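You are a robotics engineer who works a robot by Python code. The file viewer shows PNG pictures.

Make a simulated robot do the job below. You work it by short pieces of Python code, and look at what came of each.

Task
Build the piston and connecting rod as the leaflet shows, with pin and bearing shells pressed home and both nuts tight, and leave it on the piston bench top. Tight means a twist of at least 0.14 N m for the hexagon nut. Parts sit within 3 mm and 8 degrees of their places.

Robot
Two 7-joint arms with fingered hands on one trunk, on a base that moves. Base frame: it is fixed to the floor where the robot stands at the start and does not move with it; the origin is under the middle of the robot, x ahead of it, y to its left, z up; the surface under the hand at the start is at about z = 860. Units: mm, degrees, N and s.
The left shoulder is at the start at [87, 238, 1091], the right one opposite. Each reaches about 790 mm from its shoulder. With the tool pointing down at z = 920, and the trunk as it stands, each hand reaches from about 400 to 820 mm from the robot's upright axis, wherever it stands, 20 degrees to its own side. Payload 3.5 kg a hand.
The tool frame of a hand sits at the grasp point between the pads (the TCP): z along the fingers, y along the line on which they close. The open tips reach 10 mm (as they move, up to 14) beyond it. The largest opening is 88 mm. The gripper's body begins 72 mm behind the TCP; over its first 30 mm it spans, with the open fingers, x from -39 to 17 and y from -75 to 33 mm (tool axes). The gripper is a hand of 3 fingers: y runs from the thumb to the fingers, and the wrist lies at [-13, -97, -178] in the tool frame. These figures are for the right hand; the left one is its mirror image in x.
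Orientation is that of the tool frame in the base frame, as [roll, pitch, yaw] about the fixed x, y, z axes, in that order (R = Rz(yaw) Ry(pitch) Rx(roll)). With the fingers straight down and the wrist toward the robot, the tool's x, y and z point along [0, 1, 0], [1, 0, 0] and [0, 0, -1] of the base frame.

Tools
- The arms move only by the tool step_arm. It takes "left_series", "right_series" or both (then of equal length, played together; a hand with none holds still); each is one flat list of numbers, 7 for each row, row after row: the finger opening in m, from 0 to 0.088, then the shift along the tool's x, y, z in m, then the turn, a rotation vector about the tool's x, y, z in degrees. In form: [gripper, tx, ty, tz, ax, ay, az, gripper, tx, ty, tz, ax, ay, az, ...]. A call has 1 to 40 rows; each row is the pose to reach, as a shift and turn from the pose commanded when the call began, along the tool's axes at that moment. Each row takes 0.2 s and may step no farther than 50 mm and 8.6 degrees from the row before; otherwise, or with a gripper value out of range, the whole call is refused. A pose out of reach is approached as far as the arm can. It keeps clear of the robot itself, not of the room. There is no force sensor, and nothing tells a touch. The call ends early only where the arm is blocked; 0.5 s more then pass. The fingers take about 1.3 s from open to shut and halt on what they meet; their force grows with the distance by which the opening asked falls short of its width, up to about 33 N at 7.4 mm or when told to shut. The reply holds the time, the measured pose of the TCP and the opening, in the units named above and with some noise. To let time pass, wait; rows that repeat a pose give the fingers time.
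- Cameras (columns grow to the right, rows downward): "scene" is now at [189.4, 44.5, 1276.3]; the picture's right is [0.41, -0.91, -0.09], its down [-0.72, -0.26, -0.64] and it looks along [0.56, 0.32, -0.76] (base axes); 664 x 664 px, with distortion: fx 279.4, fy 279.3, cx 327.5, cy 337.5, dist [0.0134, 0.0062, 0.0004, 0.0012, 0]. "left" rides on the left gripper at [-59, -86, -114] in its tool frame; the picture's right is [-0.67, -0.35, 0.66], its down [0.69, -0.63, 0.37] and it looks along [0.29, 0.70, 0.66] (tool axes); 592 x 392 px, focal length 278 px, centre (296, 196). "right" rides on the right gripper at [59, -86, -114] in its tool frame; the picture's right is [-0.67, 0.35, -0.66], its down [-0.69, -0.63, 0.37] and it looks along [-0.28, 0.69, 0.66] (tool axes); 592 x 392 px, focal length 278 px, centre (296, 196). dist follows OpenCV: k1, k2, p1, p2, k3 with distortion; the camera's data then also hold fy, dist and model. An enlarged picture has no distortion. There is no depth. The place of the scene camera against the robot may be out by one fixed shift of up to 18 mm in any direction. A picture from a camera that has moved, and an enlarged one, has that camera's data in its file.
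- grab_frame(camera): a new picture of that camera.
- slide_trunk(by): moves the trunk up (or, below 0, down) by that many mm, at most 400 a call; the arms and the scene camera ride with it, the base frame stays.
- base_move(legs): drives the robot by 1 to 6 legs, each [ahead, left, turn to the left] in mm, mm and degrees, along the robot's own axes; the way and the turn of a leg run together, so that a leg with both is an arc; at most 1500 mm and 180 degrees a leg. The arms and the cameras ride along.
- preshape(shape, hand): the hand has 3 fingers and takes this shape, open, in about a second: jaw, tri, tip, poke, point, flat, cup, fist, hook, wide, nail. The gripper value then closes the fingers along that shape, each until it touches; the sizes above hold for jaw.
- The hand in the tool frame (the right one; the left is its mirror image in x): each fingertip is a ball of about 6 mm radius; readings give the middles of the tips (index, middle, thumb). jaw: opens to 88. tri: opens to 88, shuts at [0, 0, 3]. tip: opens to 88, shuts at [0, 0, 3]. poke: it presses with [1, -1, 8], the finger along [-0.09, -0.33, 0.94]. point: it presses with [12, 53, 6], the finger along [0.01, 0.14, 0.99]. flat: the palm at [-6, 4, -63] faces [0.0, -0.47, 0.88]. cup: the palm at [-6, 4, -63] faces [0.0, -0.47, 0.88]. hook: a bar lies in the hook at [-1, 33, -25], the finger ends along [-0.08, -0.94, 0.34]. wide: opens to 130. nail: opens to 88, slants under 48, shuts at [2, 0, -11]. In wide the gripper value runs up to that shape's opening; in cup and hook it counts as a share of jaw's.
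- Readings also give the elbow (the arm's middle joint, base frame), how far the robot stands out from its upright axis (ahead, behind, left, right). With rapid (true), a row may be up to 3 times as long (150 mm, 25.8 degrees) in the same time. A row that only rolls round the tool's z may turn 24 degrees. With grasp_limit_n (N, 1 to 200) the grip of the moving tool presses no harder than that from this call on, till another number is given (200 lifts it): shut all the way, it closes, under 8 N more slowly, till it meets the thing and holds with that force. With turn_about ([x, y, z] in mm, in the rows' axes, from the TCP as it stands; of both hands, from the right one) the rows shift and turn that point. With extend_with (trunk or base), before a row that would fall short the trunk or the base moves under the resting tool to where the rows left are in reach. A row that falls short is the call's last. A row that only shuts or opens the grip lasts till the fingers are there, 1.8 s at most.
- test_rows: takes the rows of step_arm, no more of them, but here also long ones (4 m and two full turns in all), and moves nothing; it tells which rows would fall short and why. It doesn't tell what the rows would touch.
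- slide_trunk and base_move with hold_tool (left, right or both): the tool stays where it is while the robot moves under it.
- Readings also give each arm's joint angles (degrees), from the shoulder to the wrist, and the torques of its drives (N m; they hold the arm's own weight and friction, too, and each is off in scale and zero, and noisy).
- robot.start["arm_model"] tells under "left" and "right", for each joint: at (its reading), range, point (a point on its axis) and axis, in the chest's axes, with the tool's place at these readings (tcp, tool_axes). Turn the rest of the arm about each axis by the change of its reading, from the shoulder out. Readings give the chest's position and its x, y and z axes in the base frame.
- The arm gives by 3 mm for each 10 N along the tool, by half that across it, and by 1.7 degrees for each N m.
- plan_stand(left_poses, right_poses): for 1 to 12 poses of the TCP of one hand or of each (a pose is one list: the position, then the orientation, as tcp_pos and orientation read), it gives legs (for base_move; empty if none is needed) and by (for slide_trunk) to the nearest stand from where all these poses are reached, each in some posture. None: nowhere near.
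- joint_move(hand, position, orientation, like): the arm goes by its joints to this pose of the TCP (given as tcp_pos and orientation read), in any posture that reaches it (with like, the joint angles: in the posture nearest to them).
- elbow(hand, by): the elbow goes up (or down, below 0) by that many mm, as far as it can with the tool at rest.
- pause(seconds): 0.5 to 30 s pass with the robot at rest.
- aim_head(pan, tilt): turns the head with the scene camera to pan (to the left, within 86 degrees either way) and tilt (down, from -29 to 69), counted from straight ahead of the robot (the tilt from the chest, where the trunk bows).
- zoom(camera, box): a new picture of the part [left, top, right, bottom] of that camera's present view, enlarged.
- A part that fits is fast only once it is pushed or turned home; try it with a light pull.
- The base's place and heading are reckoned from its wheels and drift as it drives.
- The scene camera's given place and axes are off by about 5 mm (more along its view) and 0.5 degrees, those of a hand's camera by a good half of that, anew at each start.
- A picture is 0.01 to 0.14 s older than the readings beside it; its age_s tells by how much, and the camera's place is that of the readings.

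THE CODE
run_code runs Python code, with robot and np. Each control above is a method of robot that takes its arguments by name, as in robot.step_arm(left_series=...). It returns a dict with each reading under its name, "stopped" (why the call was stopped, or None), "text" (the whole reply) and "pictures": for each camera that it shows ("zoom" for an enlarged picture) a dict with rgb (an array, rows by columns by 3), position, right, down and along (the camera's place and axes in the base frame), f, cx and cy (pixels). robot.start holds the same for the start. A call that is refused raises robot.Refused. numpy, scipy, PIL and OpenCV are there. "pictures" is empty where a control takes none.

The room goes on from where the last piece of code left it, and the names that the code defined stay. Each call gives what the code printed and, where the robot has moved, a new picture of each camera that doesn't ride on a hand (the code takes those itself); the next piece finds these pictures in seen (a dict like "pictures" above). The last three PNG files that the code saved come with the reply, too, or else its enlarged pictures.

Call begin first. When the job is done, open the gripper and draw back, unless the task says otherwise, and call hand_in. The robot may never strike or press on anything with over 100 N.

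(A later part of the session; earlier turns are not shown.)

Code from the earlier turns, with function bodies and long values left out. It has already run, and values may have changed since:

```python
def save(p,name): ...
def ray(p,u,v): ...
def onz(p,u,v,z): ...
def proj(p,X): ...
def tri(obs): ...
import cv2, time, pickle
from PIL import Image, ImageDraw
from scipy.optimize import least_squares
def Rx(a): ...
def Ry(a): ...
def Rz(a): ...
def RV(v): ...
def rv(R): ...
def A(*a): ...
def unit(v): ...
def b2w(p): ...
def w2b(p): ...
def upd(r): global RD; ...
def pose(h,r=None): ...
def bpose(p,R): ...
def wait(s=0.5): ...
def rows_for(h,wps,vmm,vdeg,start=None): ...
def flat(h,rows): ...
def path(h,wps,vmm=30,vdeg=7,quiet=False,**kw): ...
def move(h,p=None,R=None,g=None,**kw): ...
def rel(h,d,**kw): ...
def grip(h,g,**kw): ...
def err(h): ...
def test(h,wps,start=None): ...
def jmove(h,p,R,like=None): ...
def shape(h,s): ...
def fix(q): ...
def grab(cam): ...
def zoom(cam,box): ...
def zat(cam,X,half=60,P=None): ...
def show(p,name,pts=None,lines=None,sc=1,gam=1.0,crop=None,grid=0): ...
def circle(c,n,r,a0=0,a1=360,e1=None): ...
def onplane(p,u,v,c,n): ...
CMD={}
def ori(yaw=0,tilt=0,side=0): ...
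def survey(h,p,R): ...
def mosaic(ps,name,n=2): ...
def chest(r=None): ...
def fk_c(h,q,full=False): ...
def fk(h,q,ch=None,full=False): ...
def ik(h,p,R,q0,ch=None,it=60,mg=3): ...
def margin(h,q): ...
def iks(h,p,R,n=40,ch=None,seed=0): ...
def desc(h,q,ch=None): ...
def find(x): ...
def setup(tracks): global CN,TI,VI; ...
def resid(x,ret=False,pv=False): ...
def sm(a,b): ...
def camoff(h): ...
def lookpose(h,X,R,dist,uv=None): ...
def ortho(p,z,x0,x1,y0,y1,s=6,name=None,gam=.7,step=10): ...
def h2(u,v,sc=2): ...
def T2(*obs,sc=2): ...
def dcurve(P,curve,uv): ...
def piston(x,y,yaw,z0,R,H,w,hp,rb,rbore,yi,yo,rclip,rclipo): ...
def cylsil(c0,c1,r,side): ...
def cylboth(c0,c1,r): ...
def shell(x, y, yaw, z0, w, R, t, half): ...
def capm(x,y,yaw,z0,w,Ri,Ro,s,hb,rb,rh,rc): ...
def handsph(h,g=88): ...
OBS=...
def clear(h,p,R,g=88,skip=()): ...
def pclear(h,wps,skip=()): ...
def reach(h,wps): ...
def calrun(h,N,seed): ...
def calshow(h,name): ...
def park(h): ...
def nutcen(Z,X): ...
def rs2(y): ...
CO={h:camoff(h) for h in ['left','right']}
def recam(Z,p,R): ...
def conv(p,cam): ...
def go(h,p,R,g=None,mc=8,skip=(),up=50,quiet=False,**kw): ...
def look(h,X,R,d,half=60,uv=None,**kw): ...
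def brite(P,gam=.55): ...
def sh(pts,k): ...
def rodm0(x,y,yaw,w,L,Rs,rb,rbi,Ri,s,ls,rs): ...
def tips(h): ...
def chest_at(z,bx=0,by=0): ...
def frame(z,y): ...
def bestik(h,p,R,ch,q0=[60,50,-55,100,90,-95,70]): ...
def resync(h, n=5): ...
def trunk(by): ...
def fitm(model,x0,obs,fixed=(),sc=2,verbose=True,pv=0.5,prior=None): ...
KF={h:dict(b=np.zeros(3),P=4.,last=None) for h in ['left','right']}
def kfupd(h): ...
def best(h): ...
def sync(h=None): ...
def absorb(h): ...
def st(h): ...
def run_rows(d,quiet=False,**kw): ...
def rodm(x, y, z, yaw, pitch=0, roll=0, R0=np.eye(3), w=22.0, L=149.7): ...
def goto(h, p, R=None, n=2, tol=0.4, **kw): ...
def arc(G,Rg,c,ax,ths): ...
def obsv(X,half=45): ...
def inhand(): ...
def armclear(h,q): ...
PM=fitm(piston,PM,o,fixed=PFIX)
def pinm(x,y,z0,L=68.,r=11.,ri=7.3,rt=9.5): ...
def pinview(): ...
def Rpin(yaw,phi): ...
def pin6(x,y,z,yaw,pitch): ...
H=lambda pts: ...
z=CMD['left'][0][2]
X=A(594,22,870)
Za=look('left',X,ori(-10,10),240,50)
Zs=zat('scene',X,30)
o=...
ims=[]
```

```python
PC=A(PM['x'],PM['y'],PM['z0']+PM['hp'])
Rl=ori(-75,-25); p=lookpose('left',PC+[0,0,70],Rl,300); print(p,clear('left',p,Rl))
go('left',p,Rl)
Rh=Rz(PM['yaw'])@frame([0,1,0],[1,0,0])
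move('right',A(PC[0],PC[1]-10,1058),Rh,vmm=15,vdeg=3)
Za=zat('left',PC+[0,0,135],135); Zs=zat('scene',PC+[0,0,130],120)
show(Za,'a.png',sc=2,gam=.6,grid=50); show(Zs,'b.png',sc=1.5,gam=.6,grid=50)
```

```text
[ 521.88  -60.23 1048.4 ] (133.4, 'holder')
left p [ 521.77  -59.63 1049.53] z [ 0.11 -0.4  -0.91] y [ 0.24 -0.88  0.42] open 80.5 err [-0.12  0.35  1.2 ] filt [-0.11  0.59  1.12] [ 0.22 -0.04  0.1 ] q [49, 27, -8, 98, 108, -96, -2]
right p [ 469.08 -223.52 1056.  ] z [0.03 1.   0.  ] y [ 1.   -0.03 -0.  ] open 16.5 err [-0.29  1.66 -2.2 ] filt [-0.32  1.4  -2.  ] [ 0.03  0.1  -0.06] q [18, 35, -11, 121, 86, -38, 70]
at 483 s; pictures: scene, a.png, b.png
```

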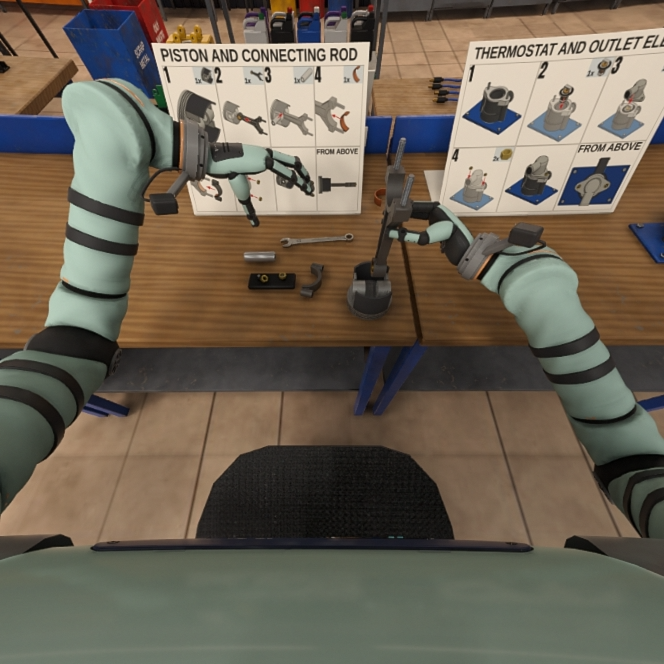

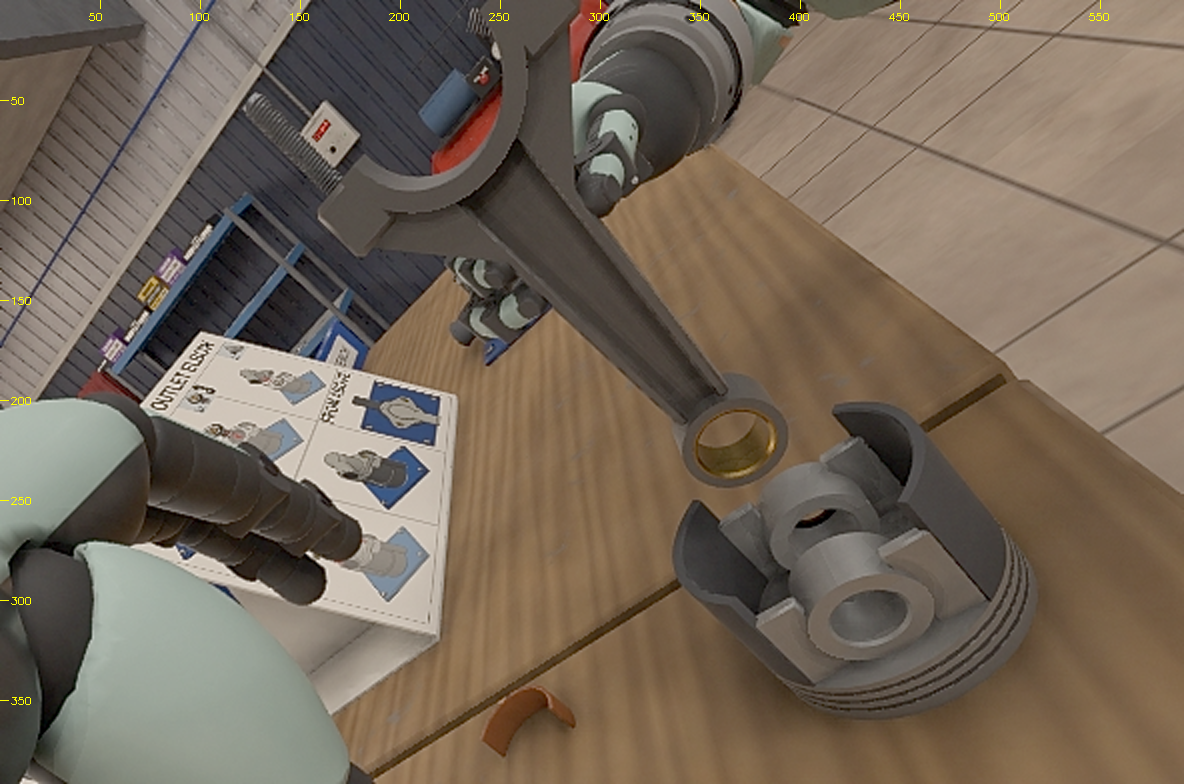

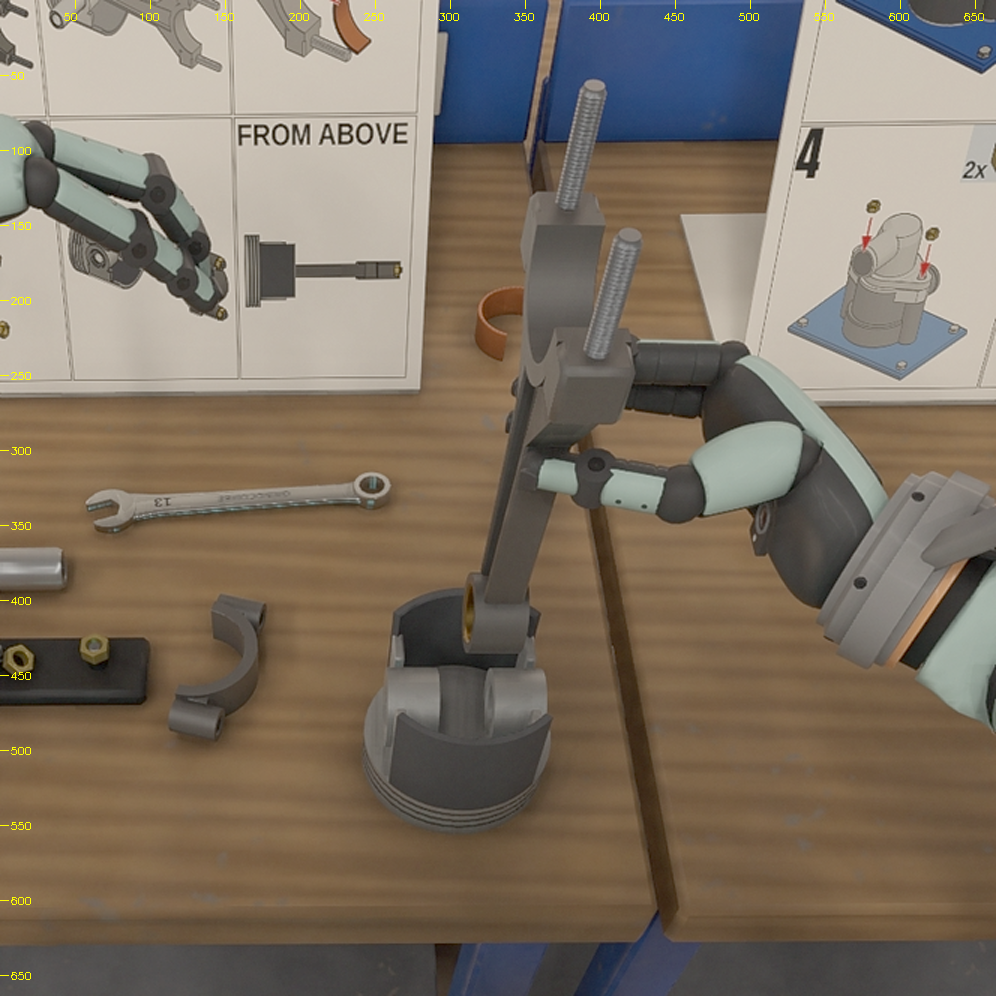

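```python
def reg(P,m,ob,sc,verbose=True):
    # shift the picture's camera so that the known model m fits
    def f(y):
        Q=dict(P); Q['position']=P['position']+y; o=[]
        for n,pts in ob:
            uv=np.array([h2(u,v,sc) for u,v in pts]); cu=m[n](Q) if callable(m[n]) else np.atleast_2d(m[n]); s_=np.linalg.norm(cu.mean(0)-Q['position'])/Q['f']
            o.append(((proj(Q,cu)[0]-uv).ravel() if len(cu)==1 else dcurve(Q,cu,uv))*s_)
        return np.r_[np.concatenate(o),y*.2]
    s=least_squares(f,np.zeros(3),loss='soft_l1',f_scale=.4); Q=dict(P); Q['position']=P['position']+s.x
    if verbose: print('reg',P['cam'],s.x,np.sqrt((s.fun[:-3]**2).mean()).round(2))
    return Q
def HH(pts,sc): return [h2(u,v,sc) for u,v in pts]
RUP=np.array([[0,0,1.],[1,0,0],[0,1,0]]).T
def rodv(x,y,z,yaw,pitch,roll): return rodm(x,y,z,yaw,pitch,roll,RUP)
mP=piston(**PM)
Za2=reg(Za,mP,[('Lo',[(805,620),(934,603),(862,660),(875,567)]),('Lob',[(828,618),(912,607),(868,647)]),('k2',[(696,500)]),('k3',[(836,406)]),('k0',[(912,507)]),('bot',[(870,719),(1038,600)])],2)
Zs2=reg(Zs,mP,[('k0',[(391,719)]),('k3',[(552,720)]),('k1',[(393,607)]),('top',[(470,747)]),('bot',[(455,832)]),('Li',[(439,690)]),('Ri',[(484,692)]),('Ro',[(547,690)]),('Lo',[(382,695)])],1.5)
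o=[(Za2,'sot',HH([(681,447),(788,433),(730,488),(740,395)],2)),(Za2,'sbt',HH([(691,445),(777,435),(732,478),(736,407)],2)),(Za2,'TL',HH([(252,100)],2)),(Za2,'biLt',HH([(362,171)],2)),(Za2,'bit',HH([(430,191),(515,135),(527,60)],2)),
(Zs2,'TL',HH([(595,85)],1.5)),(Zs2,'TR',HH([(630,235)],1.5)),(Zs2,'FL',HH([(568,203)],1.5)),(Zs2,'FR',HH([(597,351)],1.5)),(Zs2,'sot',HH([(470,574),(466,648),(463,615)],1.5)),(Zs2,'sob',HH([(528,630)],1.5))]
RV_=fitm(rodv,dict(x=469,y=-222,z=962,yaw=0,pitch=0,roll=0),o,sc=1,pv=0)
mr=rodv(**RV_); p,R=best('right'); print('in hand',R.T@(mr['c']-p),R.T@mr['R'],'\nPC',PC)
```

```text
reg left [-0.14  1.75  1.71] 1.17
reg scene [ 0.09  0.99 -2.38] 1.19
x=468.12(0.10), y=-221.04(0.09), z=965.16(0.08), yaw=-0.18(0.10), pitch=-0.31(0.06), roll=1.30(0.04)
rms [('sot', 0.61), ('sbt', 0.36), ('TL', 0.46), ('biLt', 1.94), ('bit', 5.97), ('TL', 0.11), ('TR', 0.18), ('FL', 0.45), ('FR', 0.51), ('sot', 0.25), ('sob', 0.39)] views []
in hand [-90.84  -0.87   2.4 ] [[ 1.    0.01  0.02]
 [-0.01  1.   -0.02]
 [-0.02  0.02  1.  ]] 
PC [ 469.4  -214.91  899.29]
at 483 s; pictures: none, as the robot has not moved
```

```python
def movept(h,pt,newpt,dR=np.eye(3),**kw):
    # carry the point pt (rides with the tool) to newpt, turning by dR about it
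    p,R=best(h); off=CMD[h][0]-p
    return move(h,np.array(newpt,float)+dR@(p-pt)+off,dR@CMD[h][1],**kw)
movept('right',mr['c'],PC+[0,0,38],Rz(-1.2)@Rx(-1.3),vmm=6,vdeg=1); wait(.5)
Zs=zat('scene',PC+[0,0,25],32); Za=zat('left',PC+[0,0,20],50)
ideal=rodv(*(PC+[0,0,38]),PM['yaw'],0,0)
Zs['position']=Zs['position']+(Zs2['position']-zat('scene',PC,100)['position'])
show(Zs,'a.png',lines=[ideal['sot'],ideal['sob'],mP['Li'],mP['Ri']],gam=.6,grid=50); show(Za,'b.png',lines=[ideal['sot'],mP['Lo']],gam=.6,sc=2,grid=50)
```

```text
right p [ 470.02 -215.98 1028.34] z [ 0.05  1.   -0.02] y [ 1.   -0.05 -0.  ] open 16.0 err [-0.93  0.19 -1.66] filt [-0.64  0.76 -1.82] [-0.08  0.2   0.03] q [16, 33, -13, 119, 83, -36, 67]
at 492 s; pictures: scene, a.png, b.png
```

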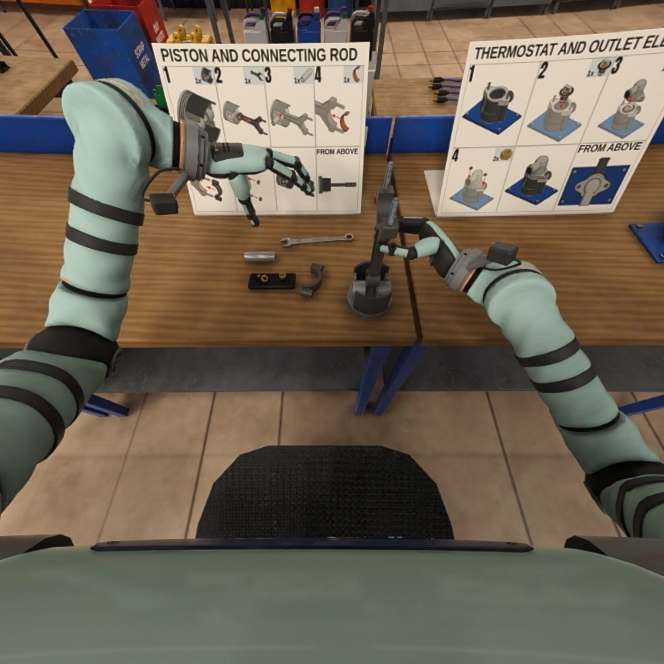

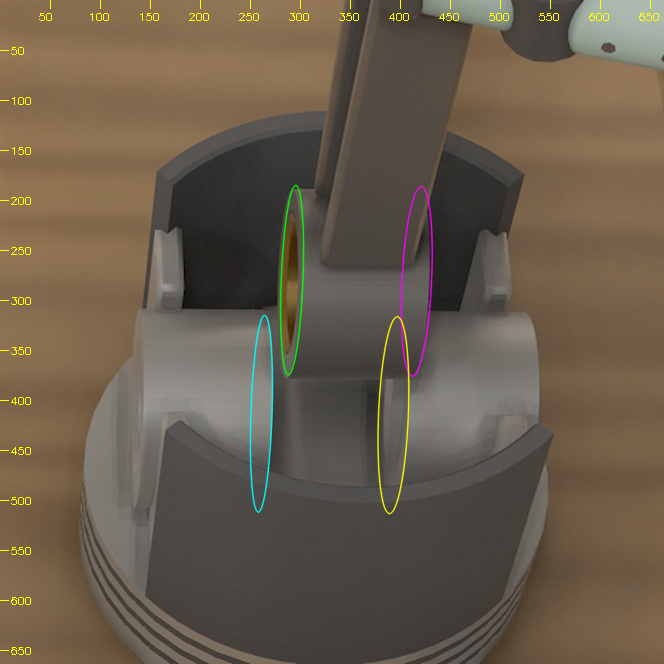

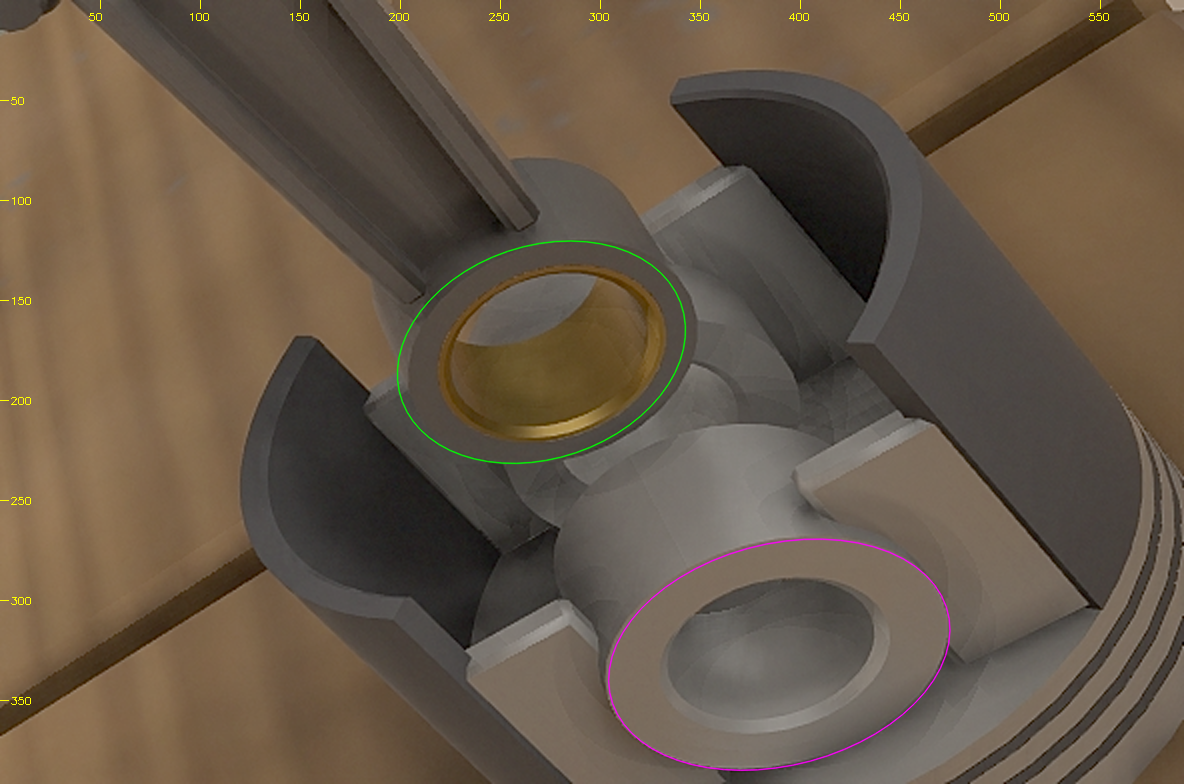

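```python
rel('right',[1,0,-12],vmm=3); Z1=zat('left',PC+[0,0,10],50)
e_=err('right')[0]; 
if e_[2]<-0.3: rel('right',[0,0,-26],vmm=4)
wait(.5); Za=zat('left',PC+[0,0,5],42); Zs=zat('scene',PC+[0,0,15],32)
ideal=rodv(*PC,PM['yaw'],0,0)
show(Za,'a.png',lines=[ideal['sot'],mP['Lo']],gam=.6,sc=2,grid=50); show(Zs,'b.png',gam=.6,grid=50); print(RD['right_joint torques'],tips('right').ravel())
```

```text
right p [ 471.03 -215.52 1016.98] z [ 0.04  1.   -0.02] y [ 1.   -0.04 -0.  ] open 16.1 err [-0.61  1.88 -0.26] filt [-0.63  1.22 -1.18] [-0.08  0.2   0.23] q [15, 33, -14, 118, 85, -35, 63]
[9.08, 3.88, 4.86, 6.36, 0.61, 1.38, 0.13] [  4.4  15.3   2.8  -9.8  15.2   3.3  -1.1 -17.8   2.3]
at 500 s; pictures: scene, a.png, b.png
```

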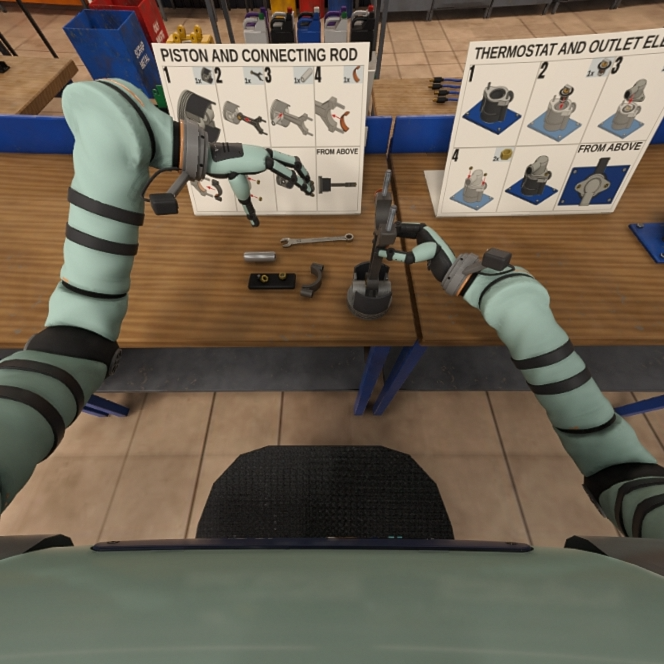

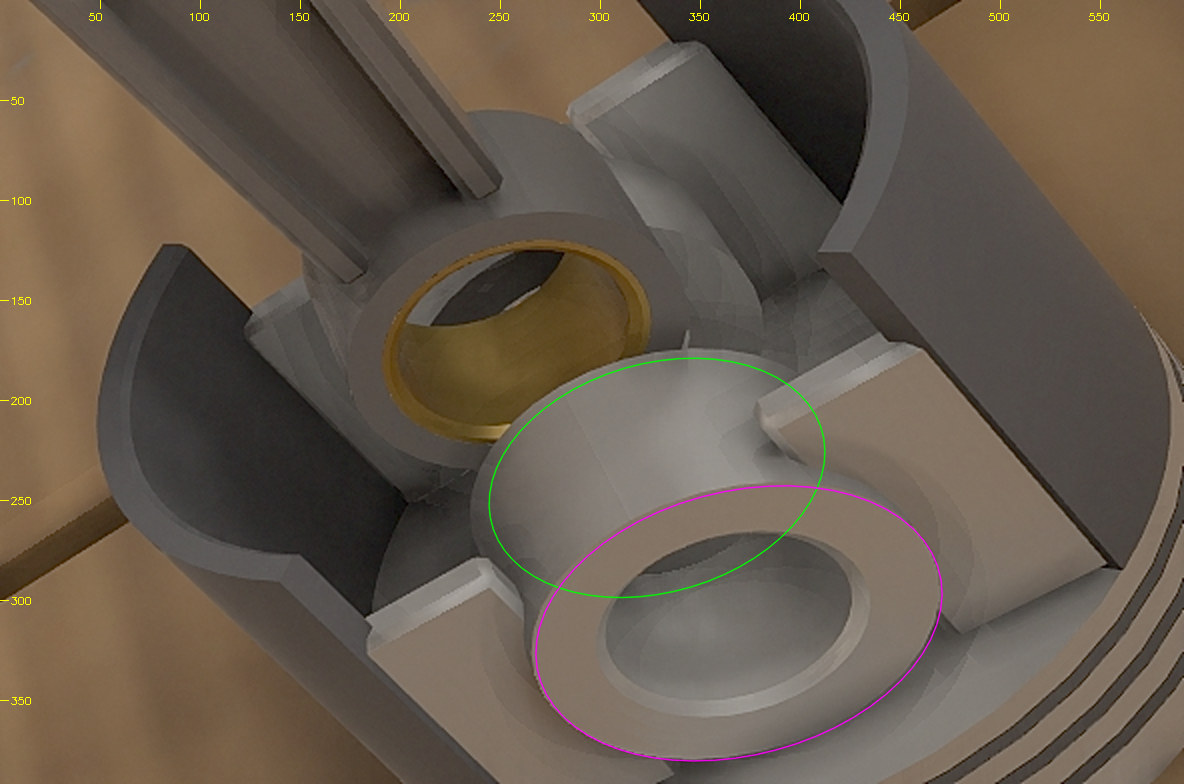

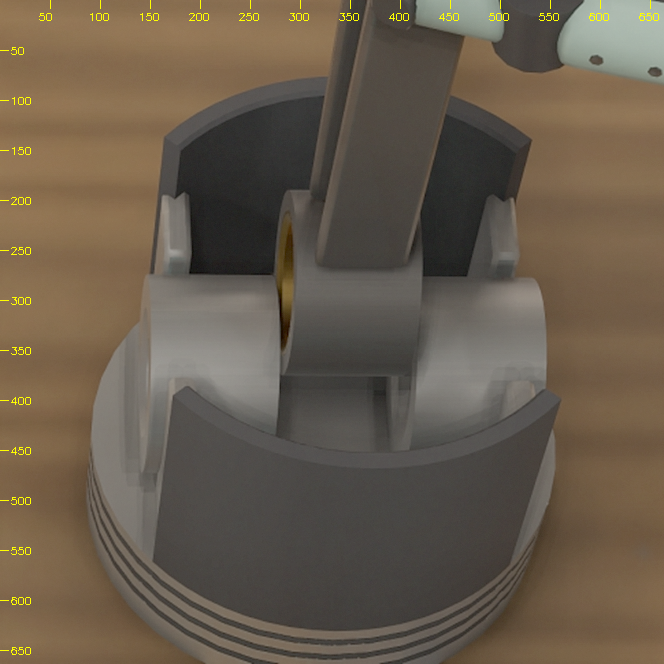

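```python
rel('right',[0,0,-26],vmm=4)
wait(.5); ims=[]
for i in range(4):
    Za=zat('left',PC+[0,5,5],33); show(Za,'a.png',lines=[ideal['sot'],ideal['sob']],gam=.6); ims.append(np.array(Image.open('a.png'))); wait(.5)
mosaic(ims,'a.png'); print(RD['right_joint torques'],tips('right').ravel())
```

```text
right p [ 470.78 -215.79  991.19] z [ 0.05  1.   -0.02] y [ 1.   -0.05  0.  ] open 16.0 err [-1.25  0.58 -0.66] filt [-0.88  0.96 -0.97] [-0.1  -0.08  0.04] q [13, 31, -14, 115, 90, -34, 54]
[8.59, 3.23, 4.43, 6.73, 0.74, 1.26, 0.16] [  4.1  14.8   4.   -8.6  12.6   2.3   7.3 -16.6   2.1]
at 515 s; pictures: scene, a.png
```

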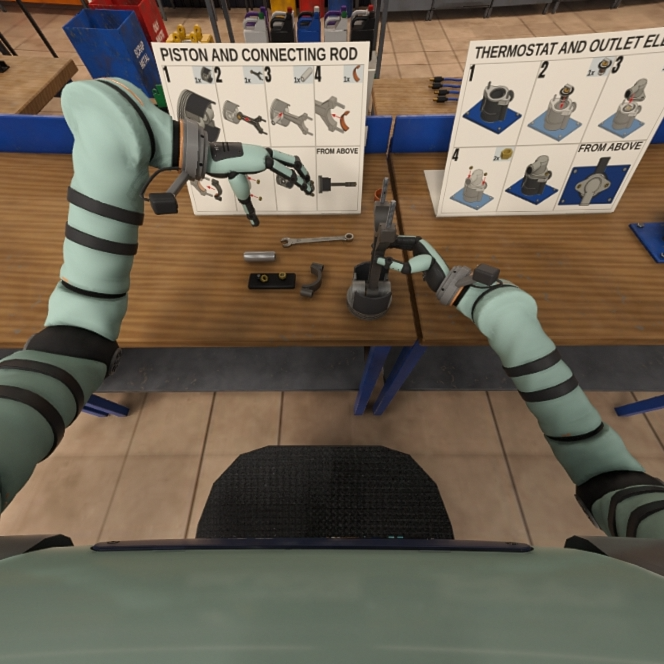

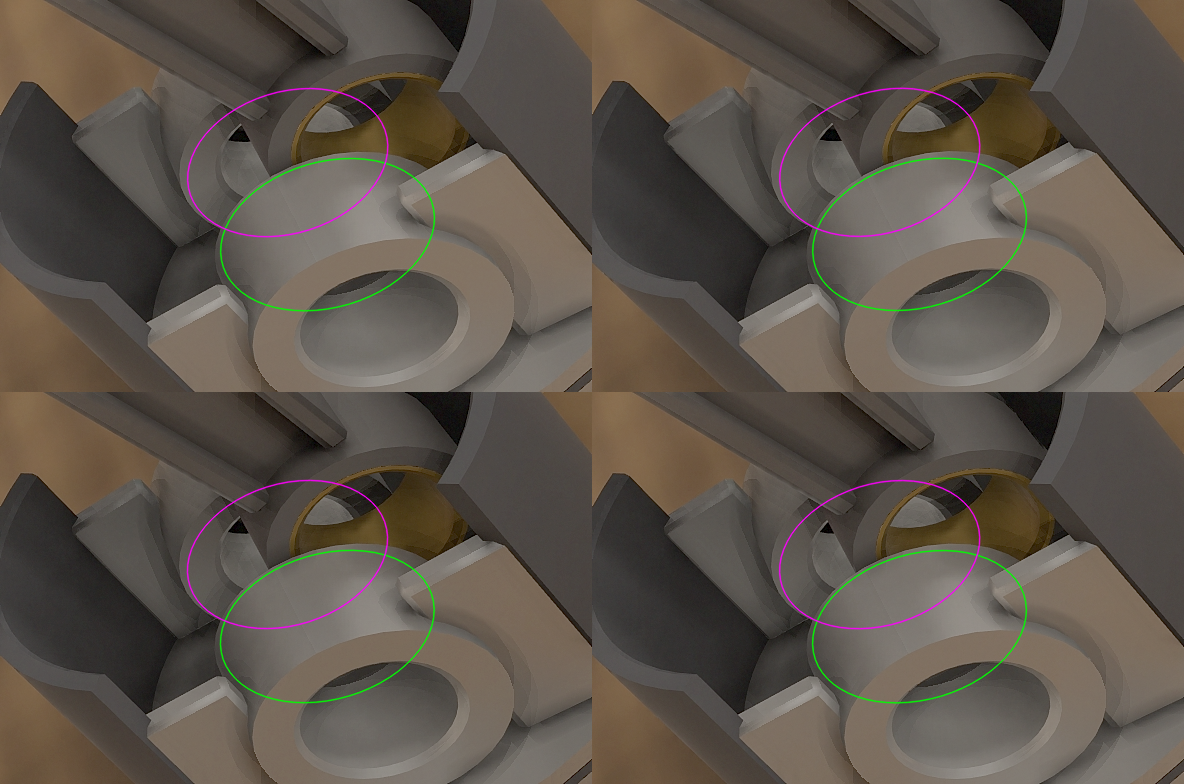

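```python
Za=zat('left',PC+[0,0,85],120); Zs=zat('scene',PC+[0,0,20],36); Zr=zoom('right',[30,60,530,391])
show(Za,'a.png',gam=.6,sc=2,grid=50); show(Zs,'b.png',gam=.6,grid=50); show(Zr,'c.png',gam=.6); print(RD['right_opening'],tips('right').ravel())
```

```text
15.5 [  4.1  14.8   4.   -8.6  12.6   2.3   7.3 -16.6   2.1]
at 520 s; pictures: a.png, b.png, c.png
```

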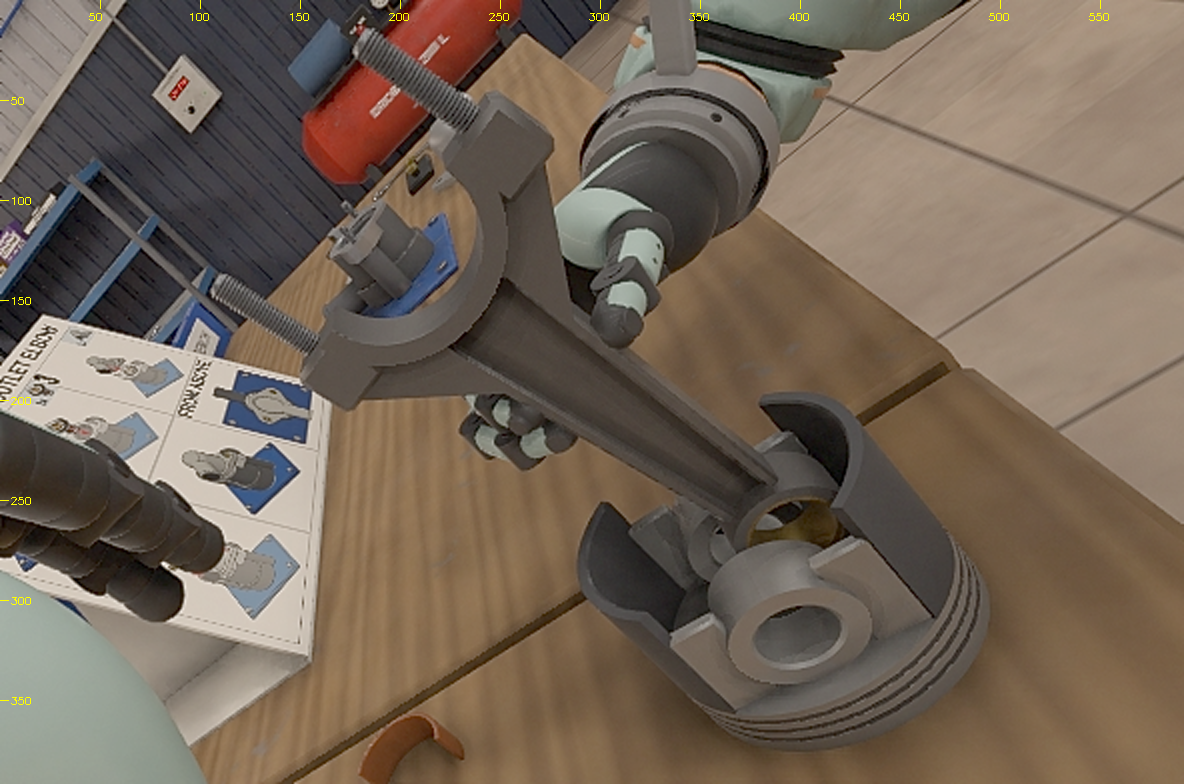

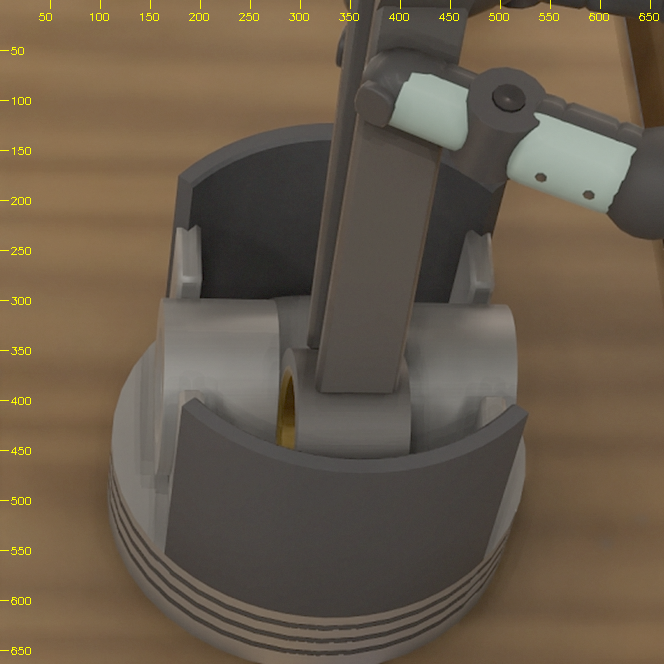

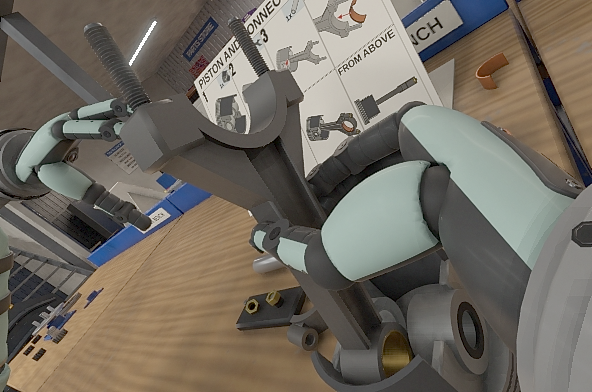

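```python
Za2=reg(Za,mP,[('Lo',[(727,640),(873,622),(795,684),(803,587)]),('Lob',[(751,638),(849,626),(798,669)]),('k2',[(598,503)]),('k3',[(765,395)]),('k0',[(852,508)]),('bot',[(810,751),(990,610)])],2)
Zs2=reg(Zs,mP,[('k0',[(181,406)]),('k3',[(527,413)]),('k1',[(179,177)]),('top',[(360,473),(345,123)]),('Li',[(279,350)]),('Ro',[(517,370)])],1)
o=[(Za2,'sot',HH([(732,535),(790,487),(760,498)],2)),(Za2,'sbt',HH([(745,540),(795,497),(770,505)],2)),(Za2,'TL',HH([(219,286)],2)),(Za2,'TR',HH([(362,41)],2)),(Za2,'FL',HH([(313,348)],2)),(Za2,'FR',HH([(468,119)],2)),(Za2,'bit',HH([(410,338),(497,280),(507,230)],2)),
(Zs2,'sot',[(291,348),(280,385)]),(Zs2,'sob',[(410,410)])]
RV_=fitm(rodv,dict(x=450,y=-215,z=909,yaw=0,pitch=10,roll=0),o,sc=1,pv=0)
mr=rodv(**RV_); p,R=best('right'); print('rel',mr['c']-PC,'in hand',R.T@(mr['c']-p),R.T@mr['R'])
show(Za2,'a.png',lines=[mr['sot'],mr['sob'],mr['bit'],mP['Li'],mP['Ri'],mP['top']],gam=.6,sc=2)
print(RD['right_joint torques'],err('right'))
```

```text
reg left [ 0.92 -0.51 -0.02] 1.04
reg scene [-0.75  0.68 -1.16] 0.32
x=455.50(0.20), y=-215.91(0.16), z=911.76(0.19), yaw=0.33(0.59), pitch=10.68(0.08), roll=0.73(0.40)
rms [('sot', 0.45), ('sbt', 0.2), ('TL', 0.99), ('TR', 0.25), ('FL', 0.3), ('FR', 1.4), ('bit', 4.96), ('sot', 0.89), ('sob', 0.82)] views []
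rel [-13.9   -0.99  12.47] in hand [-79.4  -15.42   1.09] [[ 0.98 -0.19  0.04]
 [ 0.19  0.98 -0.05]
 [-0.03  0.06  1.  ]]
[8.59, 3.23, 4.43, 6.73, 0.74, 1.26, 0.16] (array([-1.09,  0.34, -0.76]), array([-0.1 , -0.08,  0.04]))
at 520 s; pictures: a.png
```

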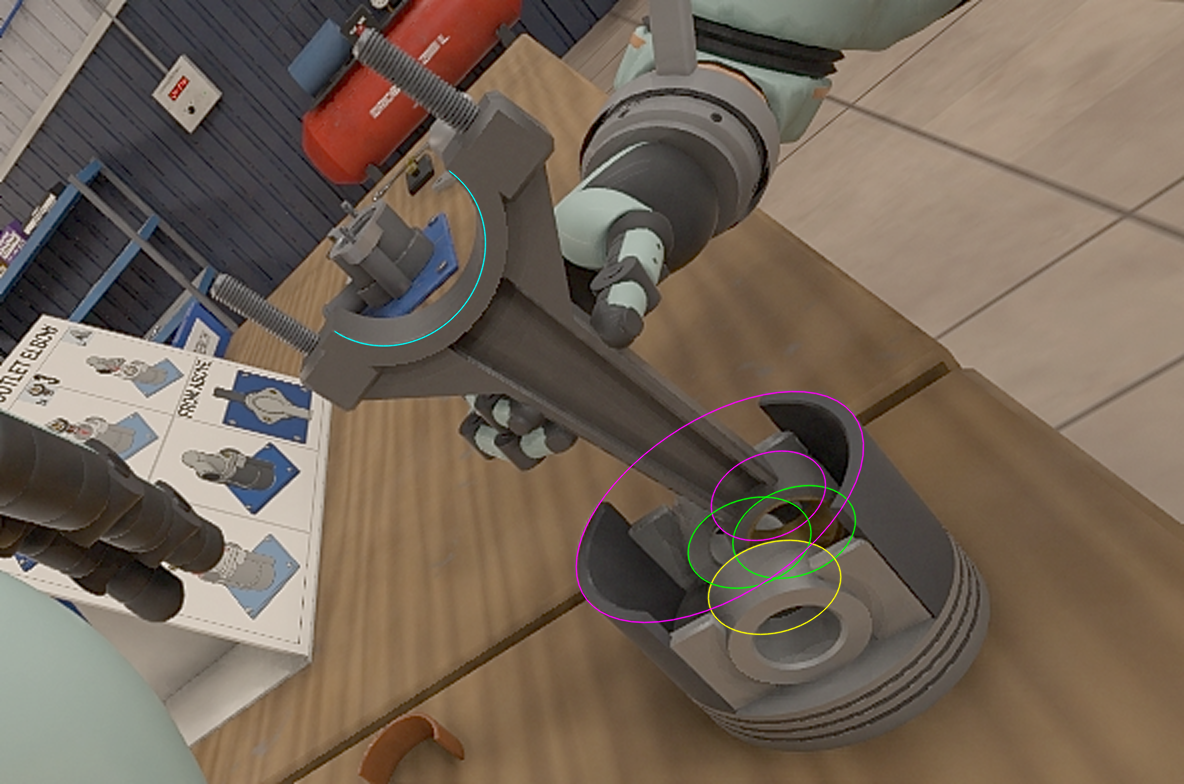

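```python
ims=[]
def ringview(extra=True):
    Za=zat('left',PC+[0,5,8],36); show(Za,'t.png',lines=[ideal['sot']],gam=.6); ims.append(np.array(Image.open('t.png')))
    print(KF['right']['b'],RD['right_opening'],tips('right').ravel(),RD['right_joint torques']); return Za
movept('right',mr['c'],mr['c']+[7,.8,0],Rz(-1.5)@Ry(-4),vmm=3,vdeg=1.5,quiet=True); ringview()
movept('right',mr['c']+[7,.8,0],mr['c']+[12,.8,-2],Ry(-3),vmm=3,vdeg=1.5,quiet=True); ringview()
rel('right',[0,0,-3],quiet=True); ringview()
ims.append(brite(zat('scene',PC+[0,0,15],34),.6)[136:528,36:628])
mosaic(ims,'a.png'); import os; os.remove('t.png')
```

```text
[-1.06  0.79 -0.96] 15.5 [  3.6  16.1   3.7  -8.8  13.    1.8   7.9 -15.9   2.4] [9.08, 2.56, 4.11, 6.9, 0.67, 1.19, 0.18]
[-0.85  0.45 -0.74] 16.1 [  3.6  16.1   3.7  -7.6  13.5   3.7   5.4 -16.8   2. ] [8.96, 2.28, 3.83, 6.42, 0.74, 1.11, 0.11]
[-0.78  0.84 -0.96] 15.7 [  3.3  15.    4.4  -7.9  11.9   2.3  11.1 -15.4   0.3] [8.58, 2.49, 3.87, 6.5, 0.82, 1.02, 0.14]
at 531 s; pictures: scene, a.png
```

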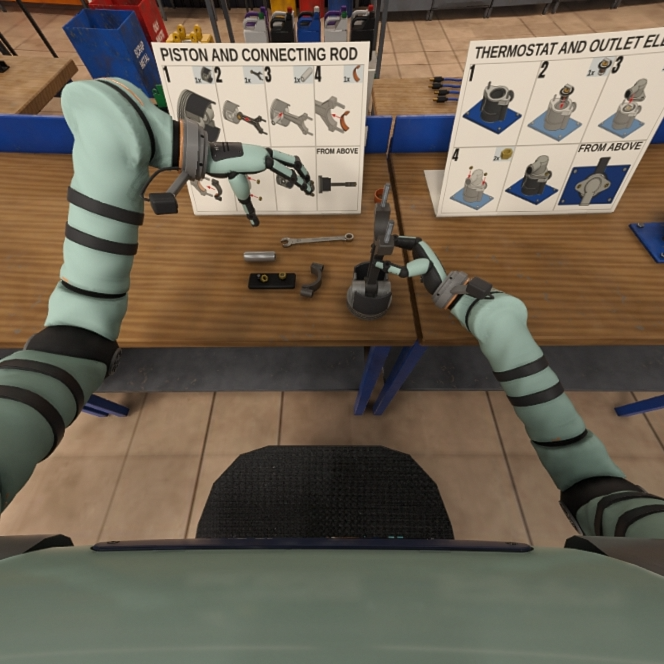

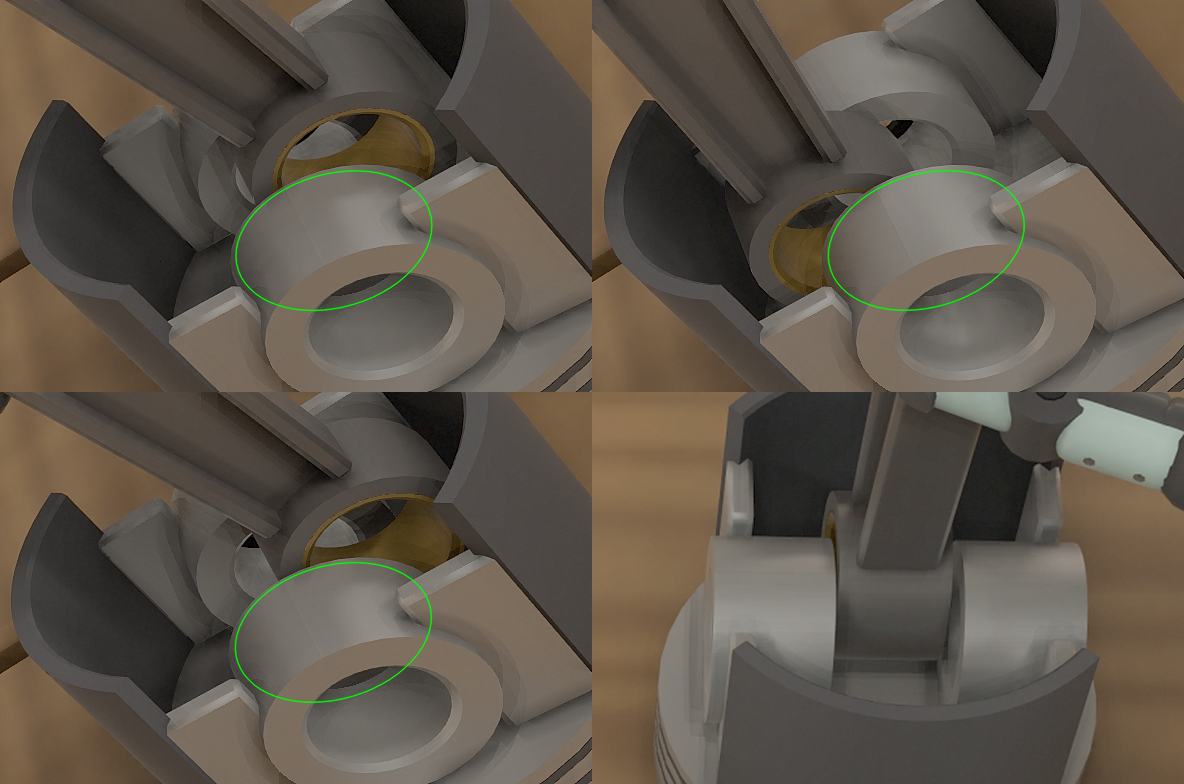

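```python
ims=[]
def ringview():
    Za=zat('left',PC+[0,5,8],36); show(Za,'/tmp/t.png',lines=[ideal['sot']],gam=.6); ims.append(np.array(Image.open('/tmp/t.png')))
    print(KF['right']['b'],RD['right_opening'],tips('right').ravel(),RD['right_joint torques']); return Za
rel('right',[0,0,-4],quiet=True,grasp_limit_n=14); ringview()
for i in range(3): wait(.7); ringview()
mosaic(ims,'a.png')
```

```text
[-0.84  1.01 -0.7 ] 16.6 [  5.   15.1   4.   -9.2  15.1   3.    2.1 -18.3   1.6] [8.31, 2.45, 3.82, 7.27, 0.72, 1.09, 0.19]
[-0.84  1.01 -0.7 ] 18.5 [  2.2  14.9   4.4  -9.3  13.4   2.9   8.3 -17.7   1.9] [8.6, 2.98, 4.09, 6.92, 0.8, 1.05, 0.15]
[-0.84  1.01 -0.7 ] 18.5 [  2.2  14.9   4.4  -9.3  13.4   2.9   8.3 -17.7   1.9] [8.6, 2.78, 3.87, 6.68, 0.81, 1.03, 0.21]
[-0.84  1.01 -0.7 ] 18.4 [  3.2  16.1   4.1  -9.3  13.4   2.9   8.3 -17.7   1.9] [8.41, 2.7, 3.97, 6.95, 0.78, 1.0, 0.17]
at 543 s; pictures: scene, t.png, a.png
```

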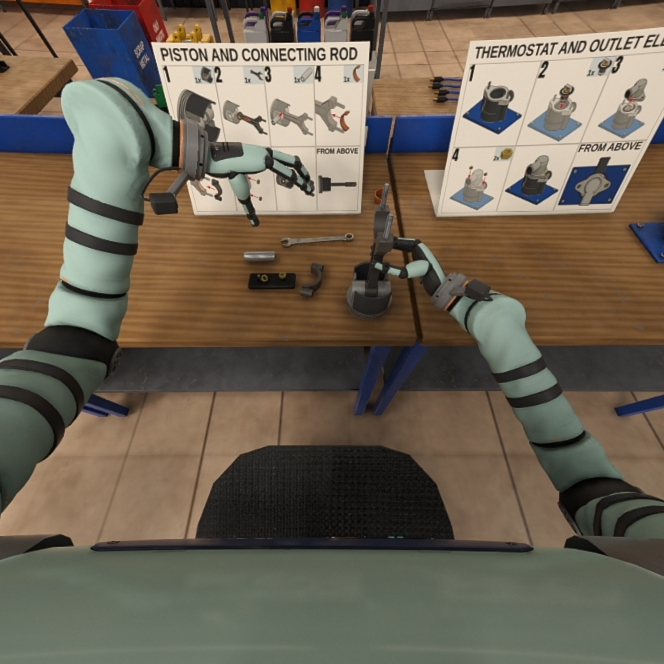

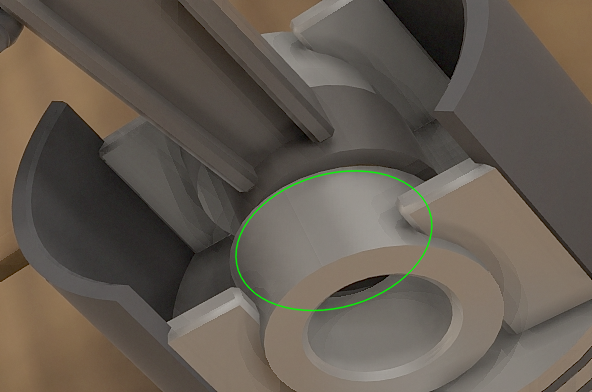

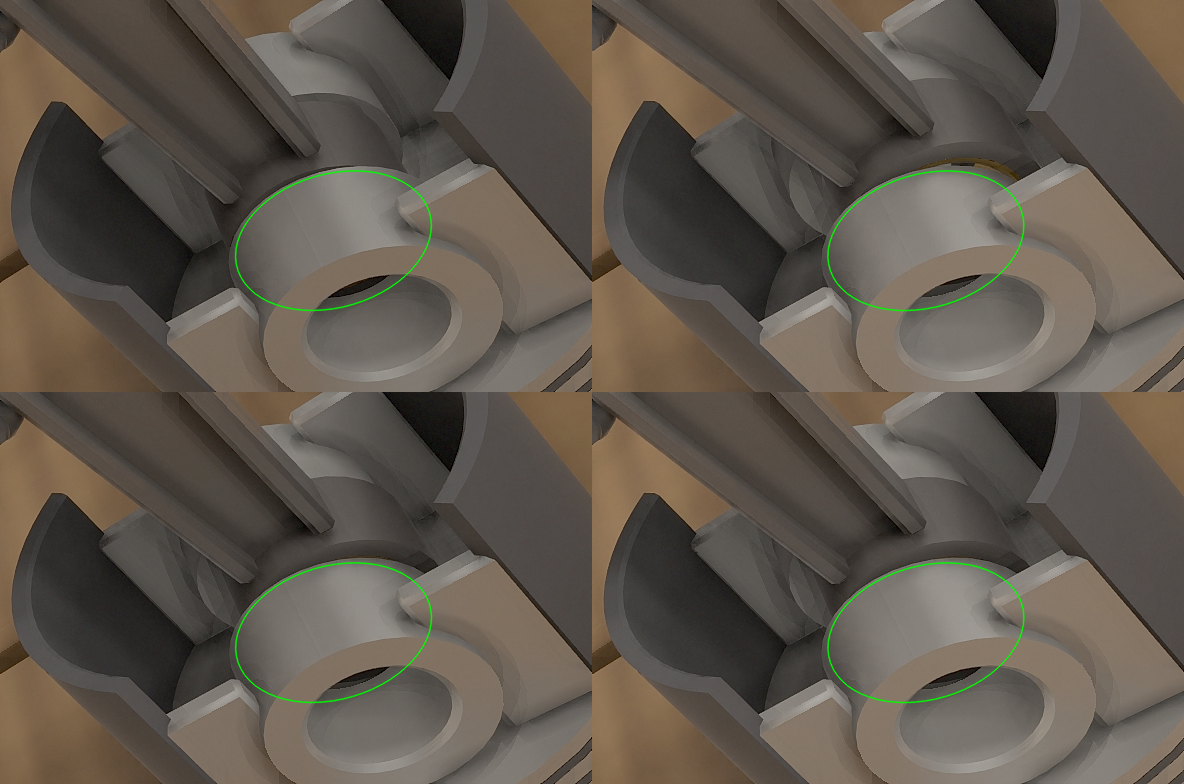

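```python
def campose(h,C,R): return np.array(C,float)-R@CO[h][0]
n_=Rz(PM['yaw'])@A(0,1,0)
Rl=ori(-90,-52); p=campose('left',PC+255*n_+[0,0,42],Rl); print(p,clear('left',p,Rl,60))
q,ok=ik('left',p,Rl,RD['left_joint angles']); print(ok,desc('left',q),armclear('left',q))
assert ok and armclear('left',q)[0]>5
go('left',p,Rl,g=60,mc=5); wait(.5)
Za=zat('left',PC+30*n_,33); show(Za,'a.png',lines=[ideal['sbt'],mP['Lo'],mP['Lob']],gam=.5,sc=2,grid=50)
print(armclear('left',RD['left_joint angles']),tips('right').ravel())
```

```text
[ 529.79 -100.44  936.59] (16.6, 'cap')
True q [42, 10, 1, 66, 129, -99, -49] mg 33 elbow [258, 134, 944] wrist [542, 99, 970] (45.0, 'table')
left p [529.12 -99.68 936.12] z [-0.   -0.79 -0.61] y [-0.   -0.61  0.79] open 58.8 err [-0.82  0.61 -0.89] filt [-0.68  0.76 -0.47] [-0.1 -0.1 -0.1] q [42, 10, 0, 67, 129, -98, -49]
(47.6, 'table') [  3.2  16.1   4.1  -8.1  14.2   3.4   8.3 -17.7   1.9]
at 548 s; pictures: scene, a.png
```

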